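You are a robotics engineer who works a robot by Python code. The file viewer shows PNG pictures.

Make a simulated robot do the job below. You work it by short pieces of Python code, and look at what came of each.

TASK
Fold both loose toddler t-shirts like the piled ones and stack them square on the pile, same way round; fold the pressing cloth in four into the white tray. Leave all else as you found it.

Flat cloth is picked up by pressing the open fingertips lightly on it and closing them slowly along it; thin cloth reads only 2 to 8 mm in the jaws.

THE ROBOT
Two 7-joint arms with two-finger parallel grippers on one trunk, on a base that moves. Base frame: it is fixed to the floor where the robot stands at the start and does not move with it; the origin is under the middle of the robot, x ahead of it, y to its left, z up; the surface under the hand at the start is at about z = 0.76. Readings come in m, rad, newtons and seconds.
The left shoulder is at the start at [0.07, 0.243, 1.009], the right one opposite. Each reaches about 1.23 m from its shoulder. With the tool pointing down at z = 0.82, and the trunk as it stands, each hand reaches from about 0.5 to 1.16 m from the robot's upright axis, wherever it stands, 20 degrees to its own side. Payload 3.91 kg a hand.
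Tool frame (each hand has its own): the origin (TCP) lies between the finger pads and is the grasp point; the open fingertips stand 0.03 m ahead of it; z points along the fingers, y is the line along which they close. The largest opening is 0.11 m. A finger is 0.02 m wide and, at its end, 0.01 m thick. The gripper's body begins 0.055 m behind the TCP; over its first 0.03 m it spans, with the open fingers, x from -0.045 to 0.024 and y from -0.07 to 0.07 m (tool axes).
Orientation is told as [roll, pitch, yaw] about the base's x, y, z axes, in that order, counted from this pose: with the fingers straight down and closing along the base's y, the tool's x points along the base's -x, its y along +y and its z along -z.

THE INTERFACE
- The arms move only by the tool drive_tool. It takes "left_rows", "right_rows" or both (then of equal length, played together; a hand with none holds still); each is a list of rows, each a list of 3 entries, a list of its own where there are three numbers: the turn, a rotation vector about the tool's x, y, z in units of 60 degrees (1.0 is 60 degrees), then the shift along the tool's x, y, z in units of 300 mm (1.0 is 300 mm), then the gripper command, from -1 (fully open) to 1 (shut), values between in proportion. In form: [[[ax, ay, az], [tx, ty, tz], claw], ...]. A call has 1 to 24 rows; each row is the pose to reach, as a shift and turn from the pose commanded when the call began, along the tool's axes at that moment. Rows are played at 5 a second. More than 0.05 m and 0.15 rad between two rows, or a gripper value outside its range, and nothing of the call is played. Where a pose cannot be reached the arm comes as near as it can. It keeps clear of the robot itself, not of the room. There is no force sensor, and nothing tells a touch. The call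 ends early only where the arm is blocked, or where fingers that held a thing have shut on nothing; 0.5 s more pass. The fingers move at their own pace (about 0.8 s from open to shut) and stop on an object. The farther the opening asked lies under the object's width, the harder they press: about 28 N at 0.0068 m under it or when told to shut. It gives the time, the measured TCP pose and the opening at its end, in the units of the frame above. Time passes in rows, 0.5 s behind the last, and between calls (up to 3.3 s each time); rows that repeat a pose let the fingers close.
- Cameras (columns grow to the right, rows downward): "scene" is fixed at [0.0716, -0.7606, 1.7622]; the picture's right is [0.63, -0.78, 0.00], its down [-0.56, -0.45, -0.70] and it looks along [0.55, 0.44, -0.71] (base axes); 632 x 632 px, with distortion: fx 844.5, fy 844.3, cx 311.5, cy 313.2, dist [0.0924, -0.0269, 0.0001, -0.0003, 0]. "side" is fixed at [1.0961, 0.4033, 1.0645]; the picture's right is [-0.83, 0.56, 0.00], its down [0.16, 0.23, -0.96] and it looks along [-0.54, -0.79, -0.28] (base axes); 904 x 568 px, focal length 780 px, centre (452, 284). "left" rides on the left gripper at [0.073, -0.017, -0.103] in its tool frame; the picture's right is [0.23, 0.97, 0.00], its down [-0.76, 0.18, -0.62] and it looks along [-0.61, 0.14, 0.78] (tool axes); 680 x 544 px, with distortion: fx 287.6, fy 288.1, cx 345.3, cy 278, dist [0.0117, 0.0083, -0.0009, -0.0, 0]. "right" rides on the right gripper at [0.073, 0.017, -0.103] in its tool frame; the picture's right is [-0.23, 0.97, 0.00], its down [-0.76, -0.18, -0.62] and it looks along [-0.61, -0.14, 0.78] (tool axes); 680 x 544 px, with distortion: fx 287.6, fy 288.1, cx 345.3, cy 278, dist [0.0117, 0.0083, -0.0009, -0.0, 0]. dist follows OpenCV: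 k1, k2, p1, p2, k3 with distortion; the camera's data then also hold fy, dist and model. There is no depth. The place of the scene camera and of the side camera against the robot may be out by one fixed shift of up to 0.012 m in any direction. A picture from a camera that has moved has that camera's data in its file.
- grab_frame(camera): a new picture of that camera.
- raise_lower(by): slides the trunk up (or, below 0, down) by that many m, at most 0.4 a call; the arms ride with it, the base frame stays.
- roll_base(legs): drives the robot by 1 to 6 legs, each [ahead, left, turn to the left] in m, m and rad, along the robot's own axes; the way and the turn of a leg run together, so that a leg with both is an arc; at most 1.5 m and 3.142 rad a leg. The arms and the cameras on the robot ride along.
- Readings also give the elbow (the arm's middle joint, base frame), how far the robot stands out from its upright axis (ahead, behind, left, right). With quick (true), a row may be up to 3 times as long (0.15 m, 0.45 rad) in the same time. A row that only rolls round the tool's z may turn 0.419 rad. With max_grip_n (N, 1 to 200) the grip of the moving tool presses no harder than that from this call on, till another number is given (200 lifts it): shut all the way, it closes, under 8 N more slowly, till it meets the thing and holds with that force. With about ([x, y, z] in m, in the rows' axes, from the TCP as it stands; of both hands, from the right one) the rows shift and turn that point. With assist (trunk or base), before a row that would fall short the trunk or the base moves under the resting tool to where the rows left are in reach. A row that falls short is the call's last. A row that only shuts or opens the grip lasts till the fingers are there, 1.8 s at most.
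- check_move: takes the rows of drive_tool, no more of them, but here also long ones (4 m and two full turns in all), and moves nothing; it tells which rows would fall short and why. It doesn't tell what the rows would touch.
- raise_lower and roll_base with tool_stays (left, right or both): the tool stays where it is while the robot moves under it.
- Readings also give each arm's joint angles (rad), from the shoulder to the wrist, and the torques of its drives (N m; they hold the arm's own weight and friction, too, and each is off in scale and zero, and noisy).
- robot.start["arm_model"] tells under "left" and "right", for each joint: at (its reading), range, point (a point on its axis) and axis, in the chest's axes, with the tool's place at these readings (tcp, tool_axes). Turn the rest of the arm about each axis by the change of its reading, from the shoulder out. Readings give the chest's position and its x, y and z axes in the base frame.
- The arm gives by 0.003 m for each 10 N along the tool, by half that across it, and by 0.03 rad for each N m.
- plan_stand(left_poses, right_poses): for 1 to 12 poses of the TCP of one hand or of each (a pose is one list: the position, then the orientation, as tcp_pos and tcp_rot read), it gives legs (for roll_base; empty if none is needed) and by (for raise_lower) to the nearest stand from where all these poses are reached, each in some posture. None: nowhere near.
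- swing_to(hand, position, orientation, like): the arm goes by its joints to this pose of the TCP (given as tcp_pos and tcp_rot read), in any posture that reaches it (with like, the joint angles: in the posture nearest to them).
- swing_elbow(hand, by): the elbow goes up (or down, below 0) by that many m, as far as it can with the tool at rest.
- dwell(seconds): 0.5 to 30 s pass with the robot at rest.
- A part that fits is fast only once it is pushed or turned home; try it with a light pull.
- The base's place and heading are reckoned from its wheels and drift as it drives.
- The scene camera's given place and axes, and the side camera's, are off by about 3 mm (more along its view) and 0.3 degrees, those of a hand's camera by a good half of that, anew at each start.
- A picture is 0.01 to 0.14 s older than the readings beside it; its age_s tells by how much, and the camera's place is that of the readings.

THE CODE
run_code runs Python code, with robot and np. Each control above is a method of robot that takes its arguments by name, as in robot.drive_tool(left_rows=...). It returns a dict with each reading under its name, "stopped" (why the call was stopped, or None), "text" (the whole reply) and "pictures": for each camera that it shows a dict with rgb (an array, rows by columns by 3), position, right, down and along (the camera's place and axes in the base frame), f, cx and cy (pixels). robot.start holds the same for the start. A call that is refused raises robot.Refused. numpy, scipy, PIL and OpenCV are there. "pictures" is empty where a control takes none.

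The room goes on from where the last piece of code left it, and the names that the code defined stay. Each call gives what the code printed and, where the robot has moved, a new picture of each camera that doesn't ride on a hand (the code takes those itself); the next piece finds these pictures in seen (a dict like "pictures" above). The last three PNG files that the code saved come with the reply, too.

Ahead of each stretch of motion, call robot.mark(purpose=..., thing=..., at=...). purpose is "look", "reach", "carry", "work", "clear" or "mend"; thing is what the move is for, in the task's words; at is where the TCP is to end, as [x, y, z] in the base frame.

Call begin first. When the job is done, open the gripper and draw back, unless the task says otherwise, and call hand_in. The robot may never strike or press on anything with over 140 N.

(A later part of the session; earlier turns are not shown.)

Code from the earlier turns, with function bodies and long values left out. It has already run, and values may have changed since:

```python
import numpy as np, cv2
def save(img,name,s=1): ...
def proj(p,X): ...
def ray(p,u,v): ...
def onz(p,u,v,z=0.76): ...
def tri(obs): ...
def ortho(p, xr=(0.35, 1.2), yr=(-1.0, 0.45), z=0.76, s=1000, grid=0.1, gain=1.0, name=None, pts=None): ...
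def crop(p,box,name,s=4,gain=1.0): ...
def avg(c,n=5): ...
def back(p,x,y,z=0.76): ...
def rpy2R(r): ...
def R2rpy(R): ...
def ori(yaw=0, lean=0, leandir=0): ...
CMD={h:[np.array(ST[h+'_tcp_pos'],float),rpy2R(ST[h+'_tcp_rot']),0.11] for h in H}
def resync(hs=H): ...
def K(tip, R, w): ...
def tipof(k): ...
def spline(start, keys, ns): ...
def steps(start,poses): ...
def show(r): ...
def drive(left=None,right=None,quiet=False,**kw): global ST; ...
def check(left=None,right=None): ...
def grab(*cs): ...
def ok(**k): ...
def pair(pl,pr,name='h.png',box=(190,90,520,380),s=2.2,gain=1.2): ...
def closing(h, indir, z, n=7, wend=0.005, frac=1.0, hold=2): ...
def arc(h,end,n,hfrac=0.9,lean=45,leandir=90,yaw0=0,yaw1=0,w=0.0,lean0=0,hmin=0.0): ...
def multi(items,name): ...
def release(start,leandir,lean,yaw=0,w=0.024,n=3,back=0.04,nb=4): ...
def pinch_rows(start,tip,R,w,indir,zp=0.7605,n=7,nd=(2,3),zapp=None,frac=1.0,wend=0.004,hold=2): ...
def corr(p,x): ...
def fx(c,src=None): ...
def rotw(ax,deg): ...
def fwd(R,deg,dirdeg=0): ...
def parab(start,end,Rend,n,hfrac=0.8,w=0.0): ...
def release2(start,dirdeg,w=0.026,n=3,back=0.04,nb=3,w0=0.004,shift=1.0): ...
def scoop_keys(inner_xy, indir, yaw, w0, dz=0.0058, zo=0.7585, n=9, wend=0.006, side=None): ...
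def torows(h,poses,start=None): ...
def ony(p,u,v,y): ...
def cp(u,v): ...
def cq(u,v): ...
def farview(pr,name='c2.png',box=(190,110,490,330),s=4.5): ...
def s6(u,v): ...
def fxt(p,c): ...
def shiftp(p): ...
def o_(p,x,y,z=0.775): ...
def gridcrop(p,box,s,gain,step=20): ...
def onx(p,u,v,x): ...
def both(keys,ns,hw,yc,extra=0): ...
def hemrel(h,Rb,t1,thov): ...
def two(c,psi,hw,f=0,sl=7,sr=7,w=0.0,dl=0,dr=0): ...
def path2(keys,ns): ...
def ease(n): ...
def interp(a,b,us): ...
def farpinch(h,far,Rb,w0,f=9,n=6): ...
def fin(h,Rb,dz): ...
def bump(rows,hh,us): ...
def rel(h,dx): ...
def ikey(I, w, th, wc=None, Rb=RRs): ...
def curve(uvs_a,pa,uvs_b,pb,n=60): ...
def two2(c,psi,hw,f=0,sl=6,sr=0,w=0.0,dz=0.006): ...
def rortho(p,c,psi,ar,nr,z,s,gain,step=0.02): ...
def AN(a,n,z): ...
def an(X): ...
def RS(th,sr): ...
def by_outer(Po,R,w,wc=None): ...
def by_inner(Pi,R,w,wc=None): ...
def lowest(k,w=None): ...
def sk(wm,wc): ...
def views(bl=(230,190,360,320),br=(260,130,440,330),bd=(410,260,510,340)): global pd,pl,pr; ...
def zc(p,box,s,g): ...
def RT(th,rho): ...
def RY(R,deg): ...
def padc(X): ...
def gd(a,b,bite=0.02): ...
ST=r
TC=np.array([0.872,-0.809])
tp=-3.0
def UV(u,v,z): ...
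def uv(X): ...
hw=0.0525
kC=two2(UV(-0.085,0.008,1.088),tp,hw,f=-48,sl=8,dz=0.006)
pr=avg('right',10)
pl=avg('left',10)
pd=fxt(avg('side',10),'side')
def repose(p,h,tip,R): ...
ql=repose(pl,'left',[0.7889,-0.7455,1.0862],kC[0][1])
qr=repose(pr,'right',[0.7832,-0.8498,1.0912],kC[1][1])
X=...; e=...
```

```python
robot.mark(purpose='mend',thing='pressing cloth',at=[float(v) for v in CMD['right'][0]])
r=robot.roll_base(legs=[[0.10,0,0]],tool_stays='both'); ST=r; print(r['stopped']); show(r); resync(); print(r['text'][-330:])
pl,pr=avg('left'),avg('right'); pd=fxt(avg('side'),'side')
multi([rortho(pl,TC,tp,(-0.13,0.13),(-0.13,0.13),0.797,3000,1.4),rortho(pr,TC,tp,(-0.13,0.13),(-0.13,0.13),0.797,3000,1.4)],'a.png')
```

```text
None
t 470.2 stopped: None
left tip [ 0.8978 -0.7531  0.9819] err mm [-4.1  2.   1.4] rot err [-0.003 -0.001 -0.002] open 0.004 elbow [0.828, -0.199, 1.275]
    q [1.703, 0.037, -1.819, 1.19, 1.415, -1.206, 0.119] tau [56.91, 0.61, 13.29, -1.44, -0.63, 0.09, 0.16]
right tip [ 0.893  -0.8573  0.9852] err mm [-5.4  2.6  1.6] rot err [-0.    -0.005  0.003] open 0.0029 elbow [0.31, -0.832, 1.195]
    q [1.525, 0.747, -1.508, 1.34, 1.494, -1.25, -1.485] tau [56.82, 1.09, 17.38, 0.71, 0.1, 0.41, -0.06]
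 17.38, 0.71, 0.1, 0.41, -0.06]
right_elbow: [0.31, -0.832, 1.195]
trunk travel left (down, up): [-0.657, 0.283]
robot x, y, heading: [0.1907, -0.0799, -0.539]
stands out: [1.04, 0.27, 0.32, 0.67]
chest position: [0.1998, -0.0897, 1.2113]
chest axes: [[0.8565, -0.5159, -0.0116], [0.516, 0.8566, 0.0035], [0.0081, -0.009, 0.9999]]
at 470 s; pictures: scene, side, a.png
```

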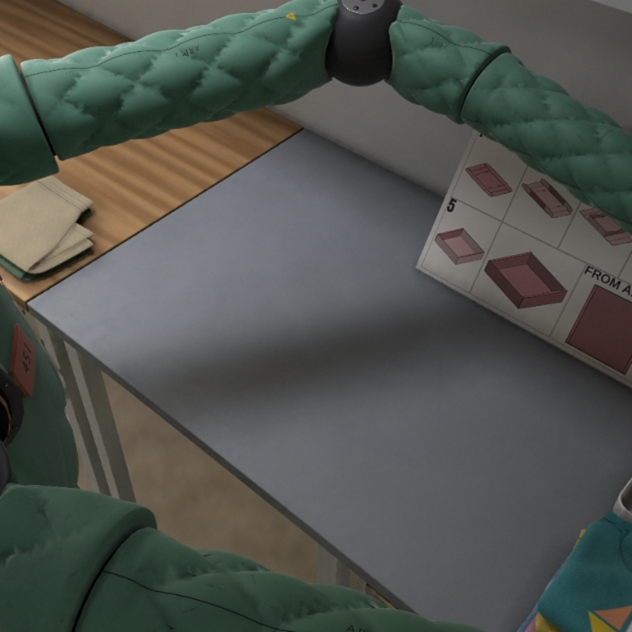

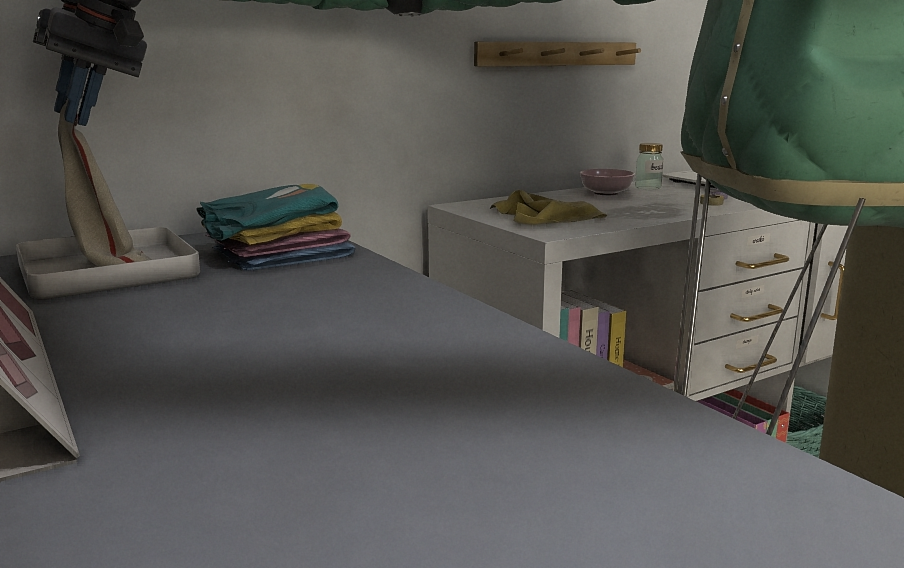

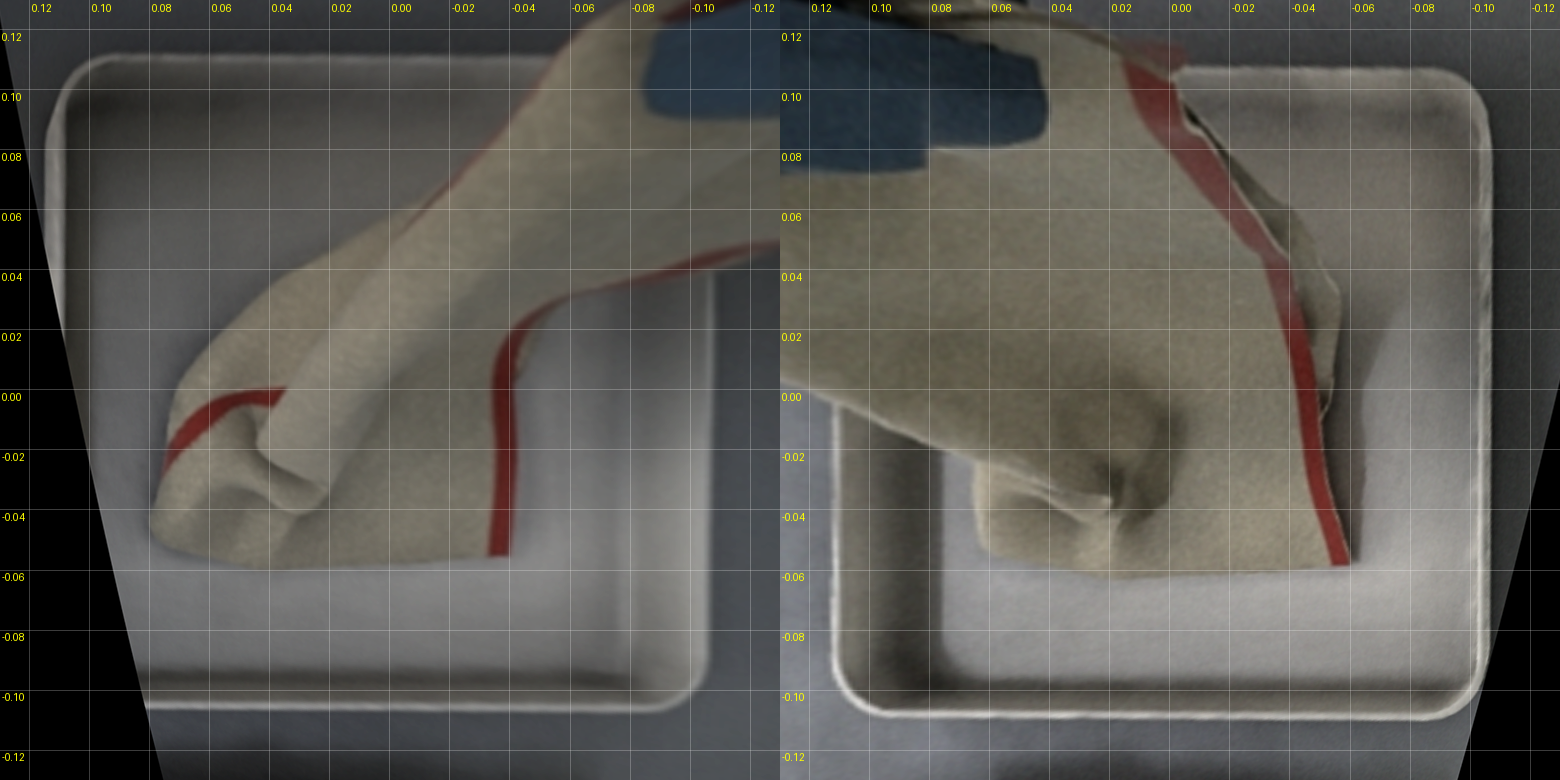

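```python
SL=np.array([0.376,0.092,1.21])
keys=[two2(UV(0.050,0.002,1.022),tp+9,hw,f=-18,sl=9,dz=0.003),
      two2(UV(0.064,0.000,1.056),tp+18,hw,f=-17,sl=7,dz=0.003)]
ll,rr=path2(keys,[5,5])
print(steps(CMD['left'],ll),steps(CMD['right'],rr),max(gd(a,b) for a,b in zip(ll,rr)))
if ok(left=ll,right=rr):
    robot.mark(purpose='mend',thing='pressing cloth',at=[float(v) for v in rr[-1][0]])
    r=drive(left=ll,right=rr)
    pl,pr=avg('left'),avg('right'); pd=fxt(avg('side'),'side')
    pl,pr=avg('left'),avg('right'); pd=fxt(avg('side'),'side')
    multi([gridcrop(pl,(160,0,460,280),2.8,1.4,20),gridcrop(pr,(280,0,580,280),2.8,1.4,20)],'a.png')
    gridcrop(pd,(0,30,260,310),3.4,1.5,20).save('b.png')
```

```text
(np.float64(0.009612373875420346), 0.03434635958449911) (np.float64(0.011498811047293604), 0.03160886066731615) 0.10866403964498642
every row is in reach
t 472.9 stopped: None
left tip [ 0.9226 -0.7623  1.0538] err mm [ 0.2 -0.5 -0.7] rot err [-0.002 -0.002 -0.006] open 0.004 elbow [0.79, -0.243, 1.304]
    q [1.756, -0.068, -1.787, 0.958, 1.525, -1.433, 0.244] tau [58.25, 3.95, 11.75, -3.24, -0.56, -0.16, 0.15]
right tip [ 0.9498 -0.8629  1.0561] err mm [ 0.3  0.  -1.4] rot err [0.003 0.    0.   ] open 0.0029 elbow [0.384, -0.799, 1.223]
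    q [1.583, 0.599, -1.445, 1.077, 1.607, -1.401, -1.902] tau [61.78, 1.79, 15.81, 0.5, -0.04, 0.49, -0.01]
at 474 s; pictures: scene, side, a.png, b.png
```

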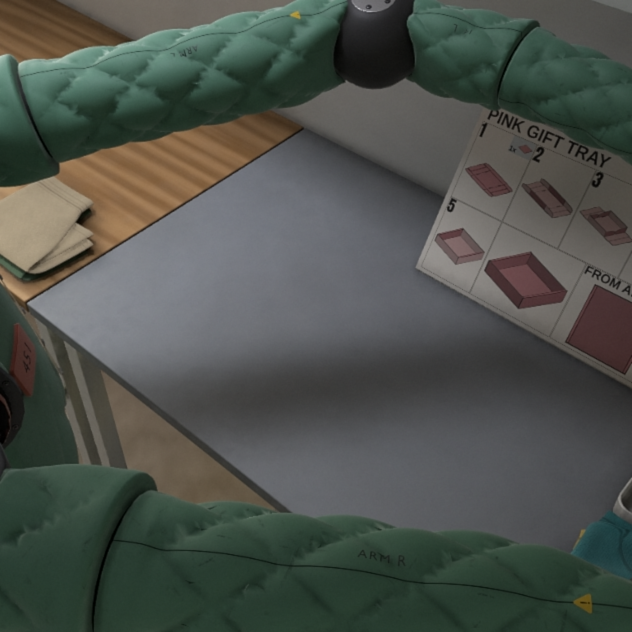

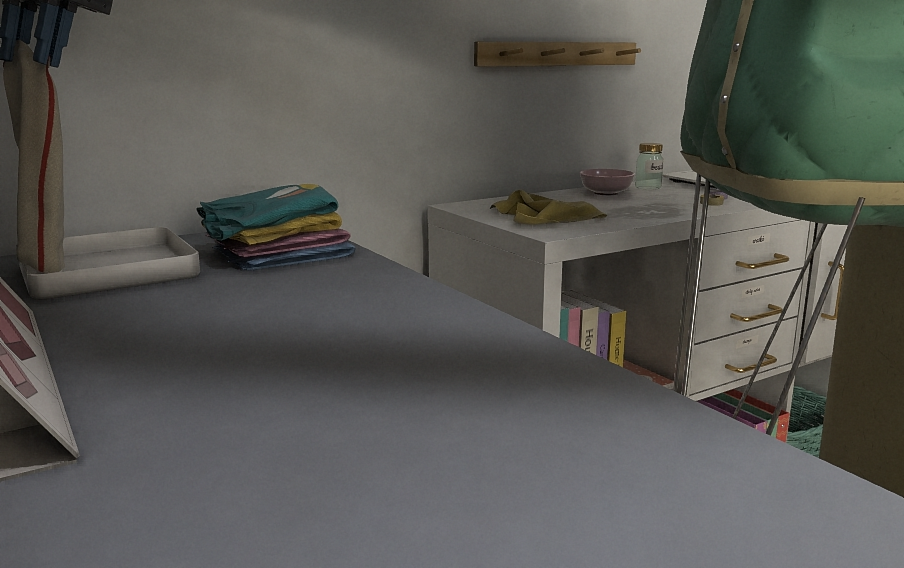

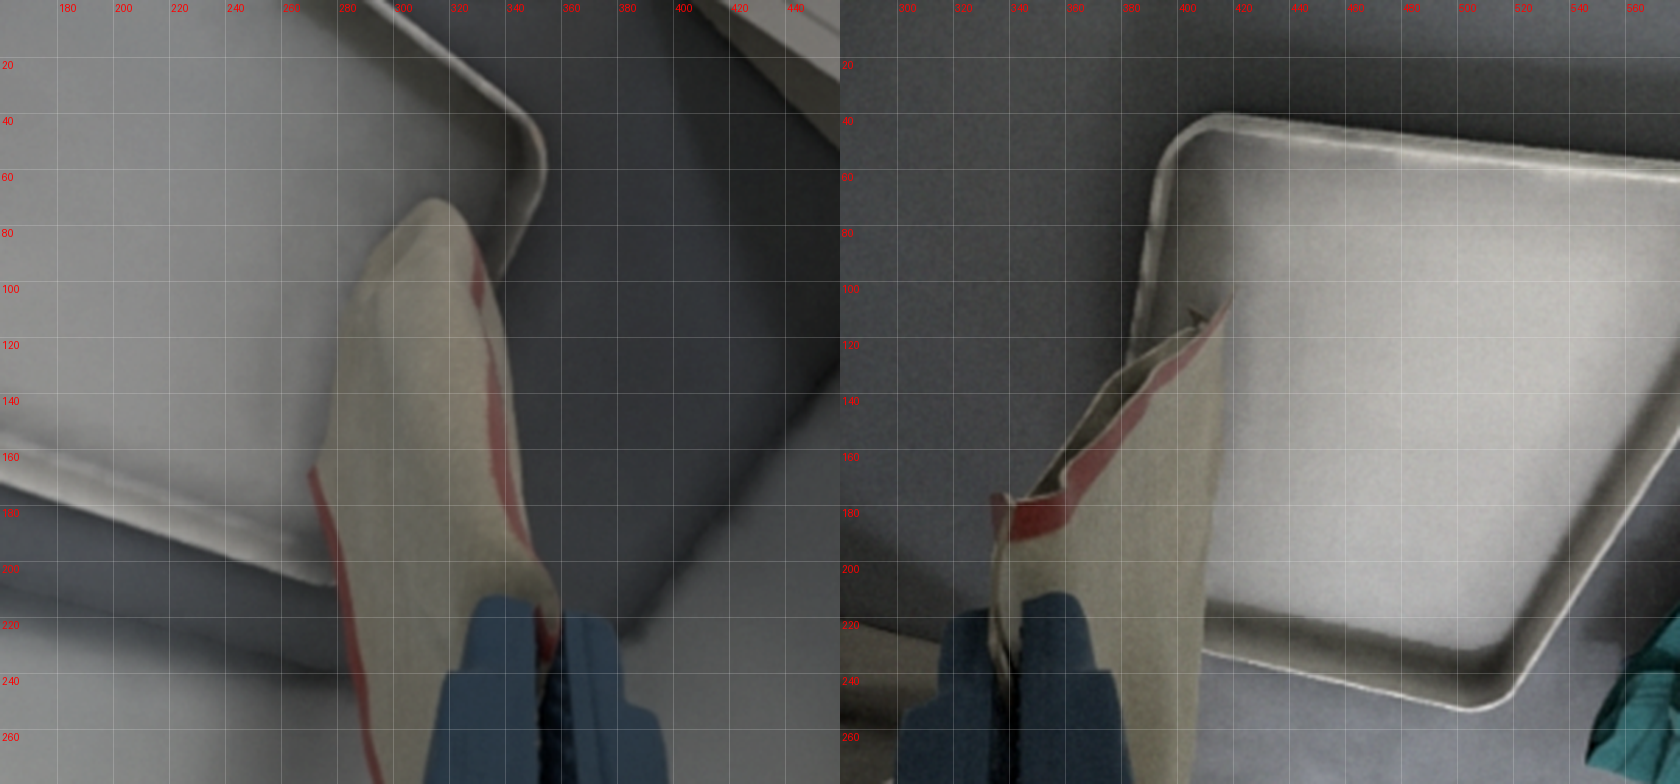

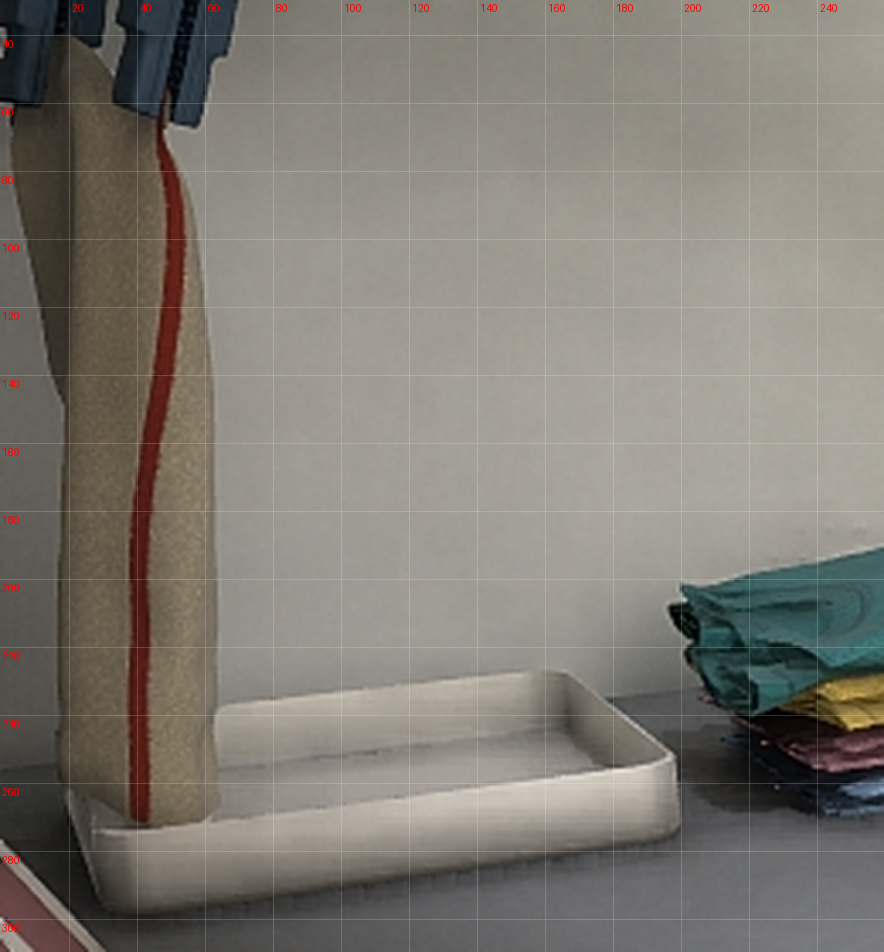

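```python
X,e=tri([(pl,271,166),(pr,420,103)]); print('red bottom',uv(X),e)
print('edge',[uv(onz(pl,*q,0.782))[:2].tolist() for q in [(326,82),(315,70),(305,76),(293,88),(284,106),(278,135),(271,166)]])
print('plain bottom',uv(onz(pr,404,110,0.795)))
keys=[two2(UV(0.066,0.001,1.046),tp+16,hw,f=-14,sl=7,dz=0.003),
      two2(UV(0.045,0.002,1.034),tp+11,hw,f=-8,sl=6,dz=0.003),
      two2(UV(0.012,0.003,1.016),tp+4,hw,f=0,sl=6,dz=0.003),
      two2(UV(-0.026,0.003,0.980),tp,hw,f=6,sl=6,dz=0.003)]
ll,rr=path2(keys,[2,4,5,6])
print(steps(CMD['left'],ll),steps(CMD['right'],rr),max(gd(a,b) for a,b in zip(ll,rr)),max(np.linalg.norm(tipof(a)-0.22*a[1][:,2]-SL) for a in ll))
print([(tipof(a)-0.22*a[1][:,2]).round(3).tolist() for a in rr][::3])
if ok(left=ll,right=rr):
    robot.mark(purpose='work',thing='pressing cloth',at=[float(v) for v in rr[-1][0]])
    r=drive(left=ll,right=rr)
    pl,pr=avg('left'),avg('right'); pd=fxt(avg('side'),'side')
    multi([rortho(pl,TC,tp,(-0.13,0.13),(-0.13,0.13),0.77,3000,1.4),rortho(pr,TC,tp,(-0.13,0.13),(-0.13,0.13),0.77,3000,1.4)],'a.png')
    gridcrop(pd,(0,80,260,310),3.8,1.5,20).save('b.png')
    multi([zc(pl,(240,0,600,280),2.3,1.4),zc(pr,(100,0,460,280),2.3,1.4)],'c.png')
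```

```text
red bottom [ 0.0721 -0.0525  0.7826] [0.0013734119212000864, 0.0013734119212000036]
edge [[0.0959, 0.0678], [0.0793, 0.072], [0.0716, 0.0617], [0.0642, 0.0449], [0.0619, 0.0232], [0.0674, -0.0107], [0.0736, -0.0525]]
plain bottom [ 0.0864 -0.0464  0.795 ]
(np.float64(0.008948366972631495), 0.0370931287117269) (np.float64(0.009357045468329852), 0.037093128711726875) 0.10762090091848914 0.9736041647551356
[[0.893, -0.877, 1.264], [0.899, -0.87, 1.257], [0.893, -0.864, 1.251], [0.887, -0.86, 1.242], [0.878, -0.859, 1.227], [0.869, -0.858, 1.208]]
every row is in reach
t 477.5 stopped: None
left tip [ 0.8493 -0.7522  0.978 ] err mm [ 0.4  0.  -0.5] rot err [-0.001  0.001 -0.001] open 0.004 elbow [0.817, -0.221, 1.224]
    q [1.593, -0.007, -1.627, 1.005, 1.726, -1.429, -0.077] tau [58.1, -0.04, 13.15, 0.96, -0.18, -0.38, 0.09]
right tip [ 0.8431 -0.8567  0.9806] err mm [-0.5  0.4 -0.8] rot err [-0.002 -0.005  0.004] open 0.0029 elbow [0.355, -0.813, 1.218]
    q [1.583, 0.66, -1.59, 1.21, 1.58, -1.653, -1.513] tau [59.74, 1.64, 16.56, -1.52, -0.18, -0.33, -0.14]
at 478 s; pictures: scene, side, a.png, b.png, c.png
```

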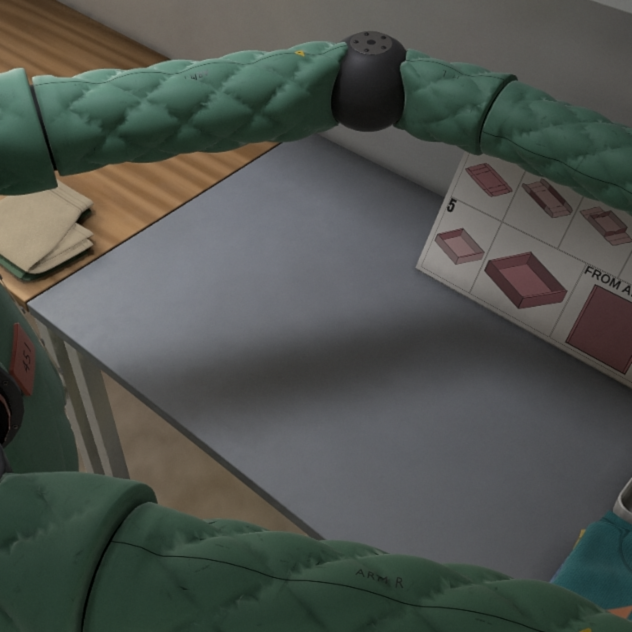

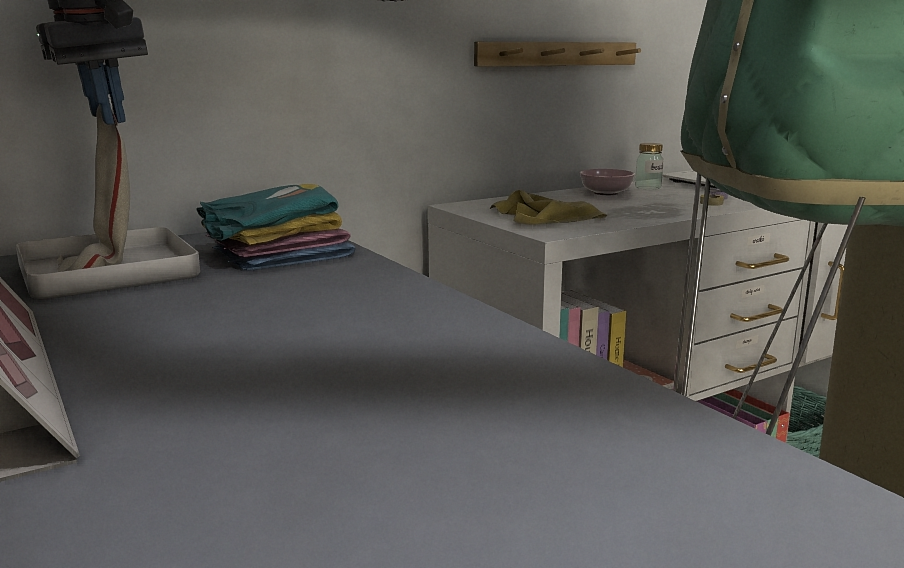

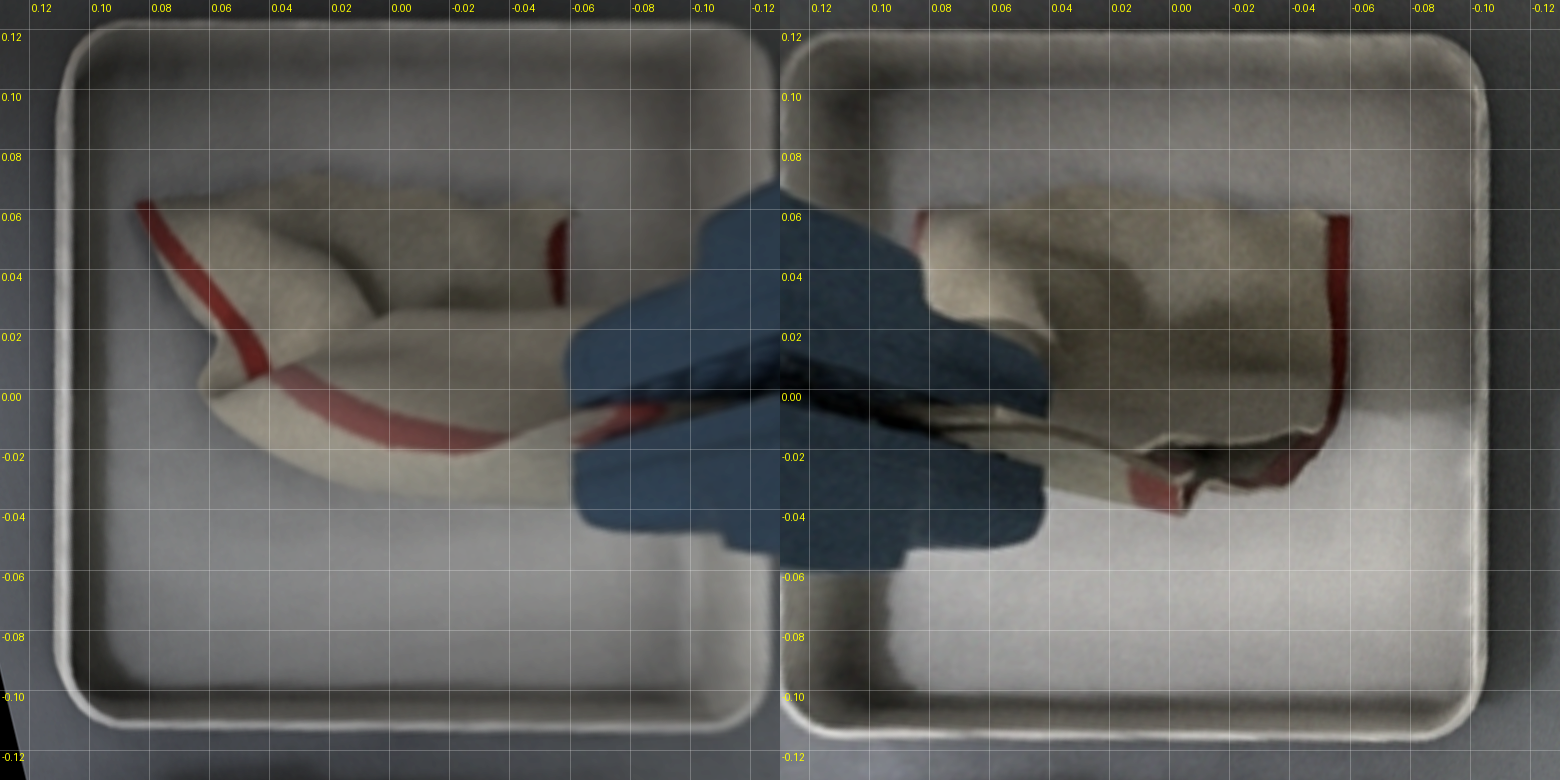

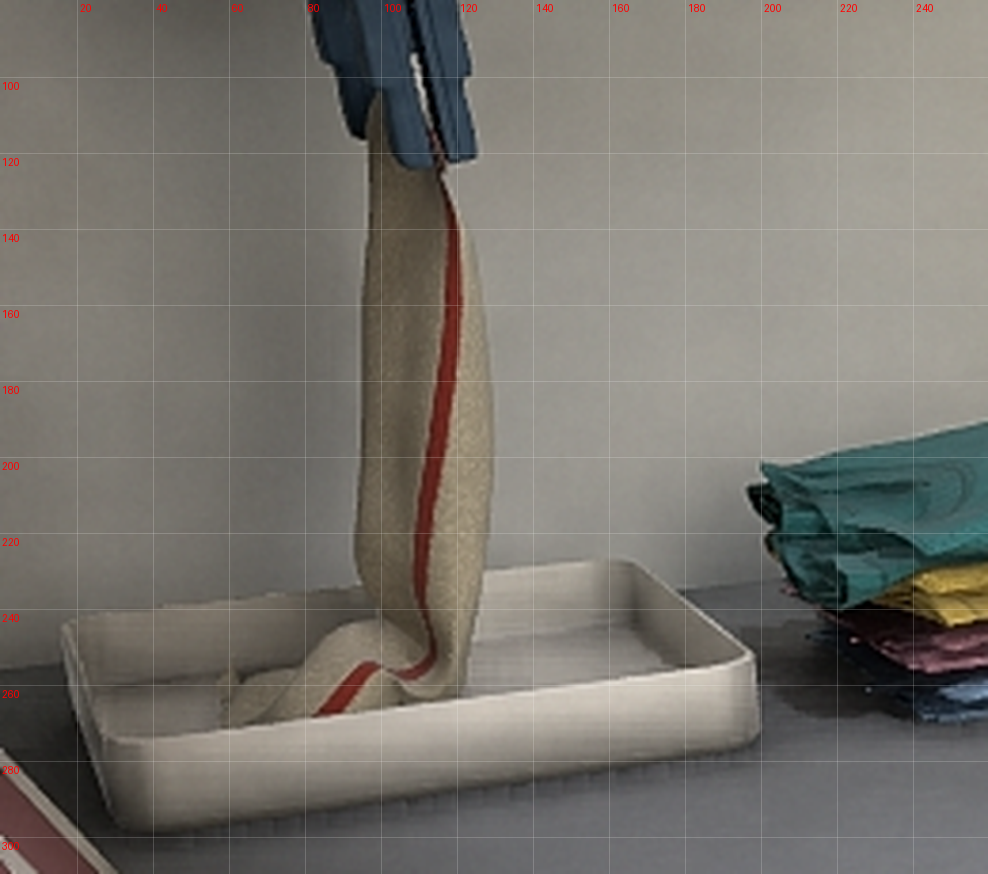

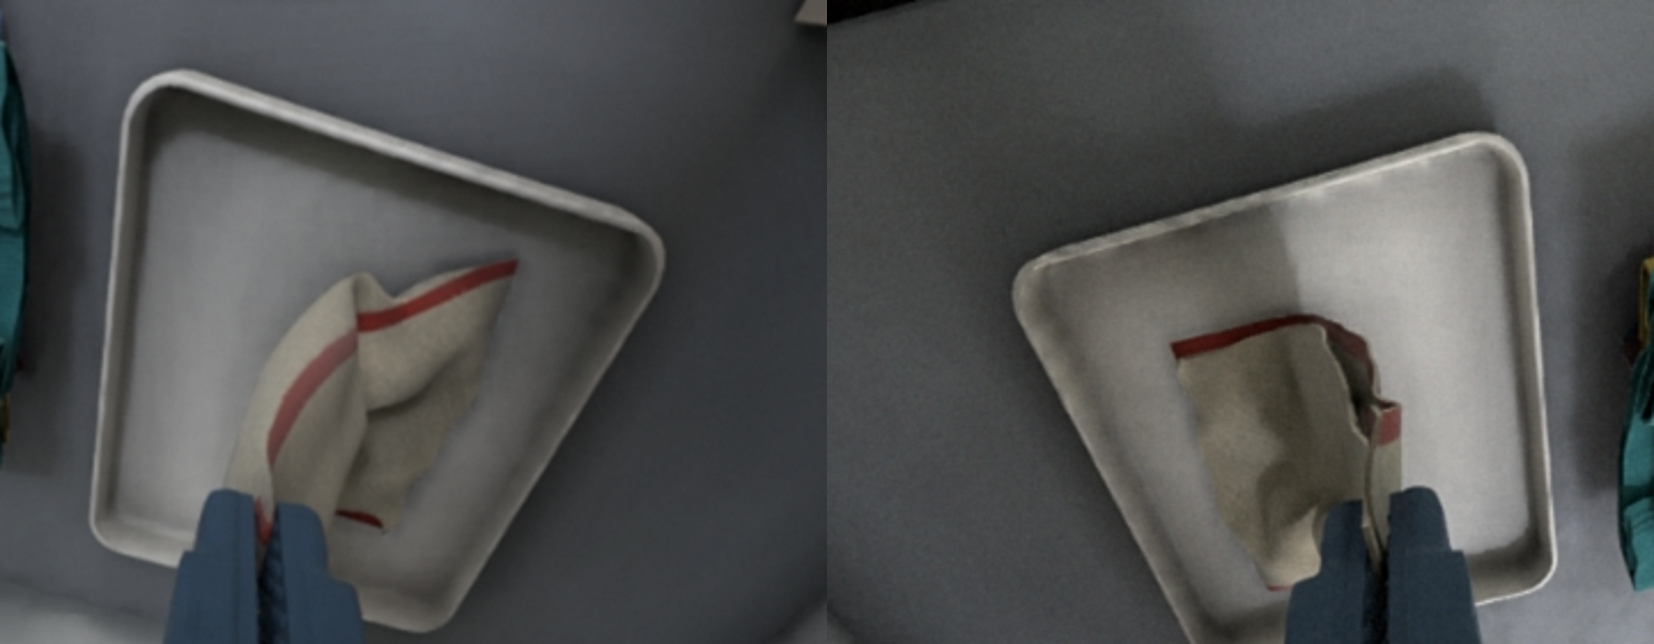

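```python
keys=[two2(UV(-0.064,0.007,0.948),tp,hw,f=4,sl=6,dz=0.002),
      two2(UV(-0.094,0.010,0.912),tp,hw,f=4,sl=6,dz=0.001)]
ll,rr=path2(keys,[4,5])
print(steps(CMD['left'],ll),steps(CMD['right'],rr))
if ok(left=ll,right=rr):
    robot.mark(purpose='work',thing='pressing cloth',at=[float(v) for v in rr[-1][0]])
    r=drive(left=ll,right=rr)
    pl,pr=avg('left'),avg('right'); pd=fxt(avg('side'),'side')
    multi([rortho(pl,TC,tp,(-0.13,0.13),(-0.13,0.13),0.772,3000,1.5),rortho(pr,TC,tp,(-0.13,0.13),(-0.13,0.13),0.772,3000,1.5)],'a.png')
    gridcrop(pd,(0,130,260,310),4.2,1.5,20).save('b.png')
    multi([zc(pl,(240,40,600,320),2.3,1.5),zc(pr,(100,40,460,320),2.3,1.5)],'c.png')
```

```text
(np.float64(0.013737934883223115), 0.008726646259971679) (np.float64(0.013898629688075634), 0.008726646259971674)
every row is in reach
t 480.5 stopped: None
left tip [ 0.7815 -0.7419  0.9113] err mm [ 0.2 -0.2 -0.2] rot err [-0.003  0.001  0.002] open 0.004 elbow [0.823, -0.212, 1.198]
    q [1.552, 0.012, -1.689, 1.185, 1.651, -1.33, 0.084] tau [55.73, -0.32, 14.42, 1.95, -0.2, -0.28, 0.08]
right tip [ 0.7754 -0.8466  0.912 ] err mm [-0.4  0.  -0.5] rot err [-0.002  0.005  0.004] open 0.0029 elbow [0.284, -0.84, 1.187]
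    q [1.51, 0.798, -1.606, 1.421, 1.538, -1.553, -1.44] tau [54.47, 2.22, 17.32, -0.05, 0.0, -0.23, -0.05]
at 481 s; pictures: scene, side, a.png, b.png, c.png
```

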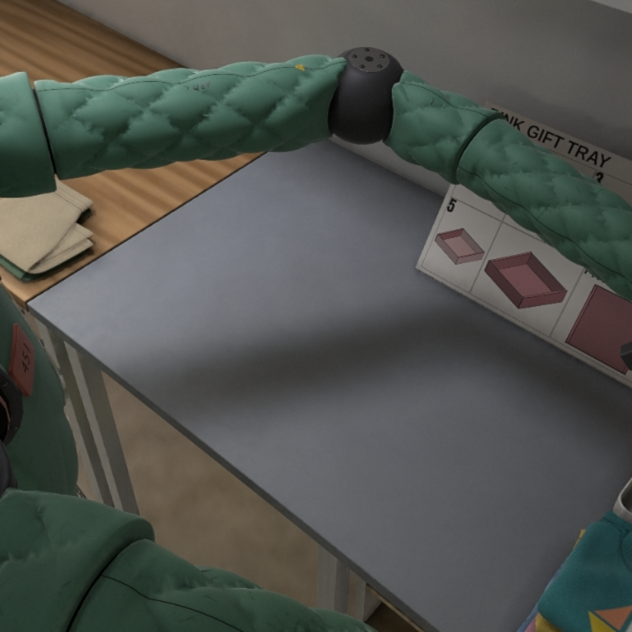

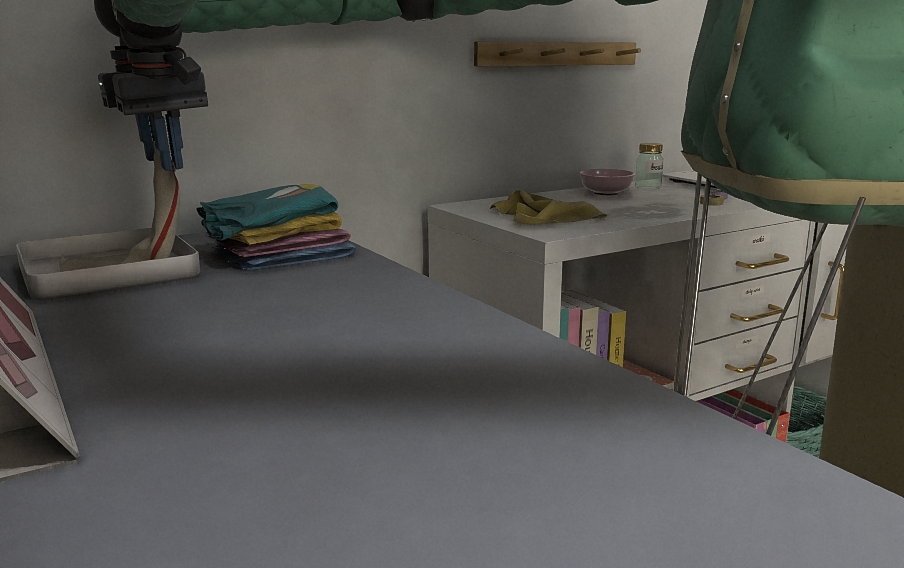

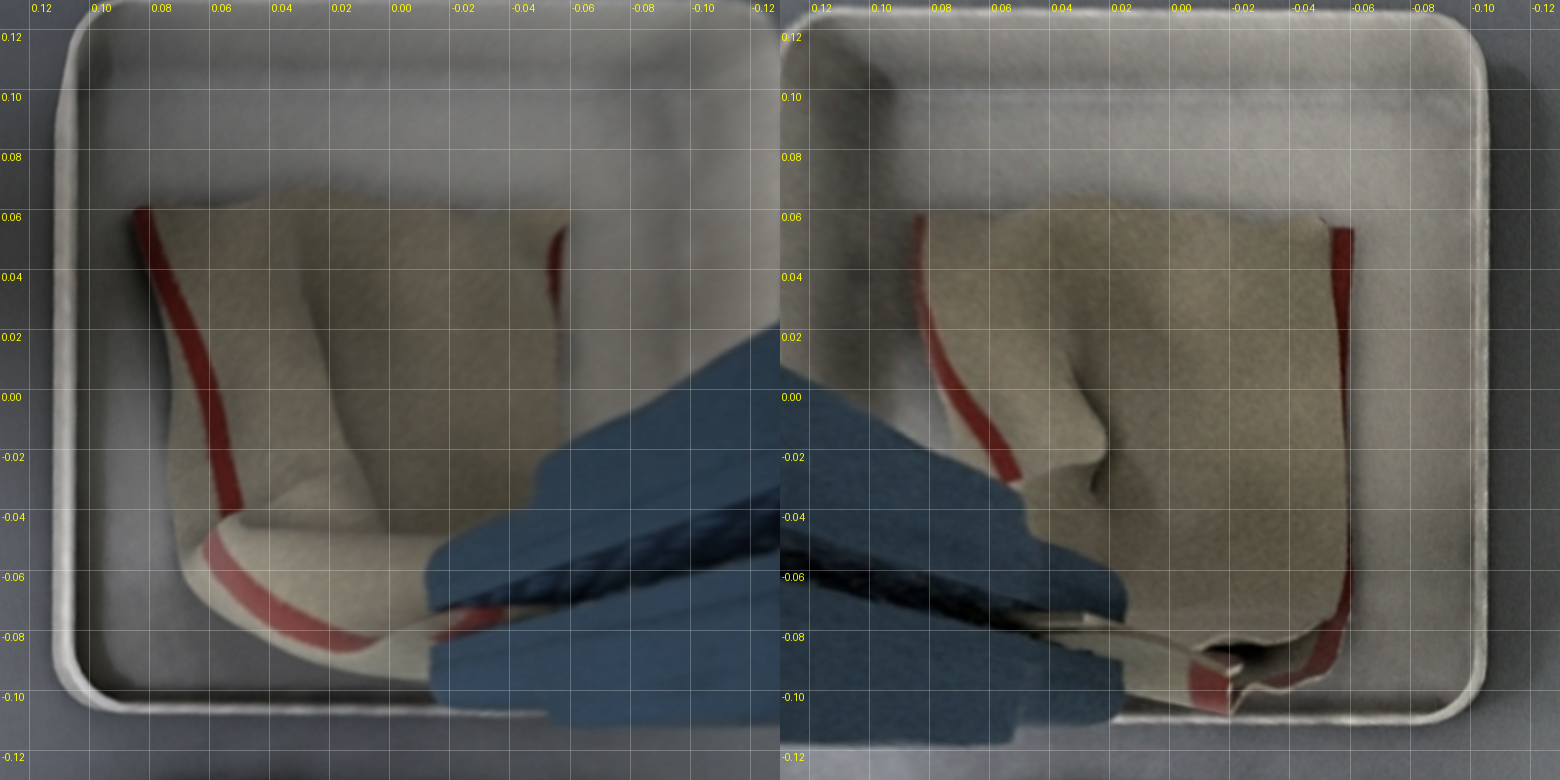

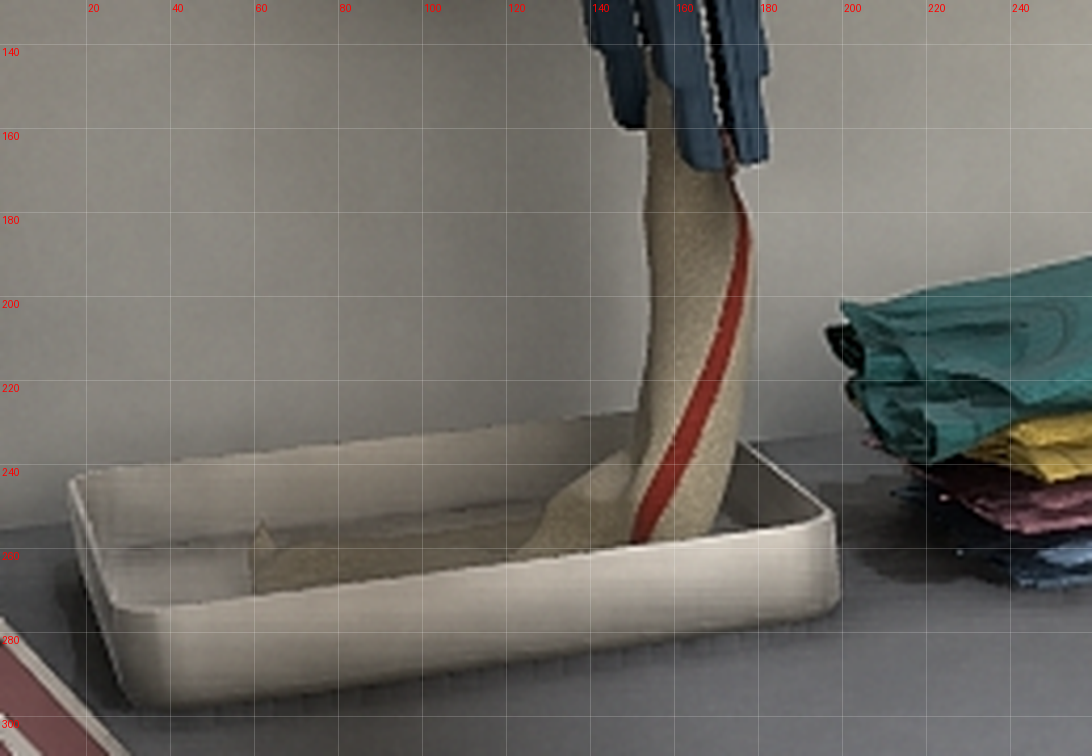

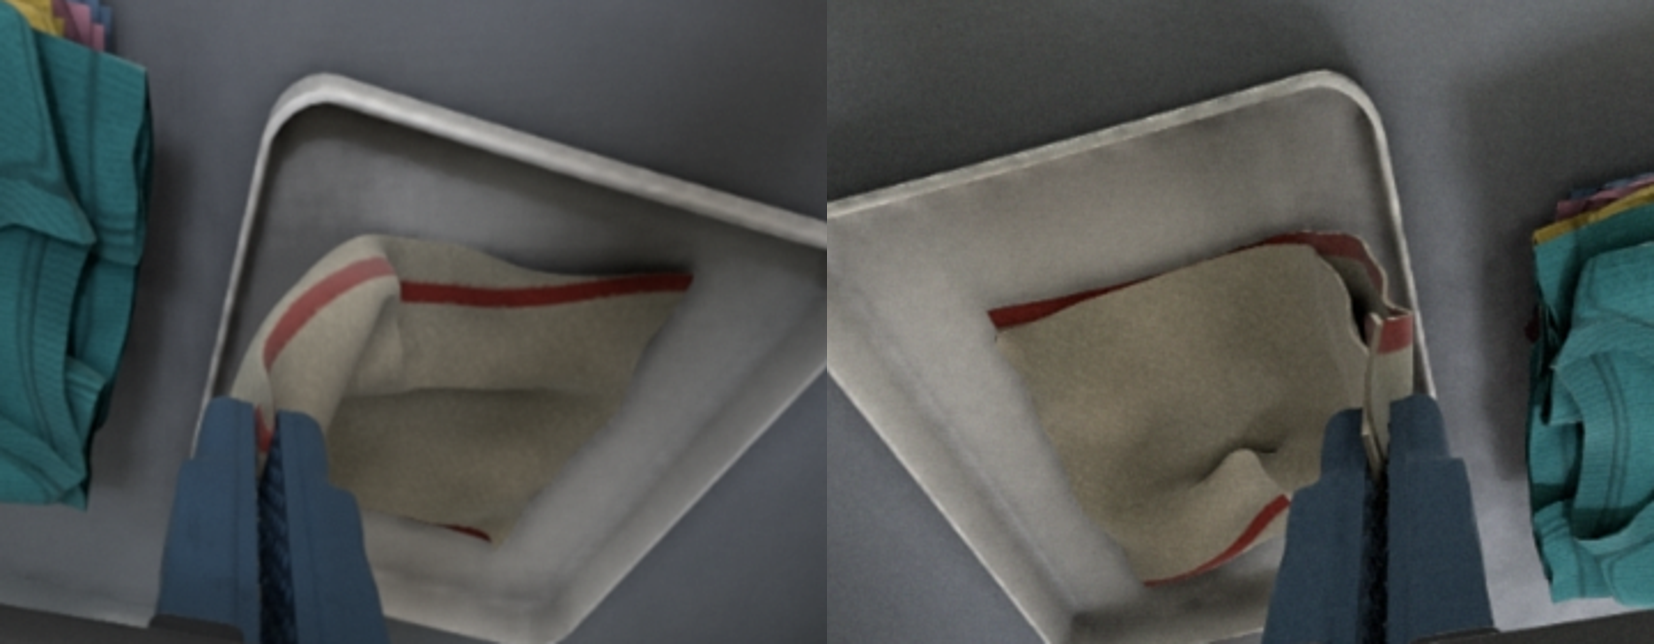

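```python
keys=[two2(UV(-0.100,0.012,0.892),tp,hw,f=6,sl=6,dz=0.012),
      two2(UV(-0.062,0.014,0.882),tp,hw,f=13,sl=6,dz=0.008),
      two2(UV(-0.020,0.015,0.862),tp,hw,f=16,sl=7,dz=0.003),
      two2(UV(0.012,0.016,0.830),tp,hw,f=16,sl=8,dz=0.0)]
ll,rr=path2(keys,[4,4,4,5])
print(steps(CMD['left'],ll),steps(CMD['right'],rr),max(gd(a,b) for a,b in zip(ll,rr)))
kF=two2(UV(0.036,0.016,0.785),tp,hw,f=14,sl=9,dz=0.0)
if ok(left=ll+[kF[0]],right=rr+[kF[1]]):
    robot.mark(purpose='work',thing='pressing cloth',at=[float(v) for v in rr[-1][0]])
    r=drive(left=ll,right=rr)
    pl,pr=avg('left'),avg('right'); pd=fxt(avg('side'),'side')
    multi([rortho(pl,TC,tp,(-0.13,0.13),(-0.13,0.13),0.772,3000,1.5),rortho(pr,TC,tp,(-0.13,0.13),(-0.13,0.13),0.772,3000,1.5)],'a.png')
    gridcrop(pd,(0,150,260,310),4.2,1.5,20).save('b.png')
    multi([zc(pl,(160,40,560,340),2.1,1.5),zc(pr,(120,40,520,340),2.1,1.5)],'c.png')
```

```text
(np.float64(0.013471509594171316), 0.03054326190990076) (np.float64(0.013693897481601611), 0.030543261909900782) 0.10778363776120659
every row is in reach
t 484.7 stopped: None
left tip [ 0.8876 -0.7409  0.8287] err mm [ 0.1  0.3 -1.4] rot err [ 0.     0.002 -0.003] open 0.004 elbow [0.803, -0.228, 1.125]
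    q [1.412, -0.03, -1.616, 0.785, 1.791, -1.361, -0.293] tau [59.16, -4.06, 10.44, 2.99, -0.25, -0.26, 0.15]
right tip [ 0.8822 -0.8461  0.8295] err mm [ 0.1  0.  -0.4] rot err [-0.    -0.003 -0.   ] open 0.0029 elbow [0.447, -0.754, 1.149]
    q [1.45, 0.452, -1.67, 0.888, 1.562, -1.649, -1.616] tau [65.71, 3.07, 13.2, -1.09, -0.2, -0.31, -0.09]
at 485 s; pictures: scene, side, a.png, b.png, c.png
```

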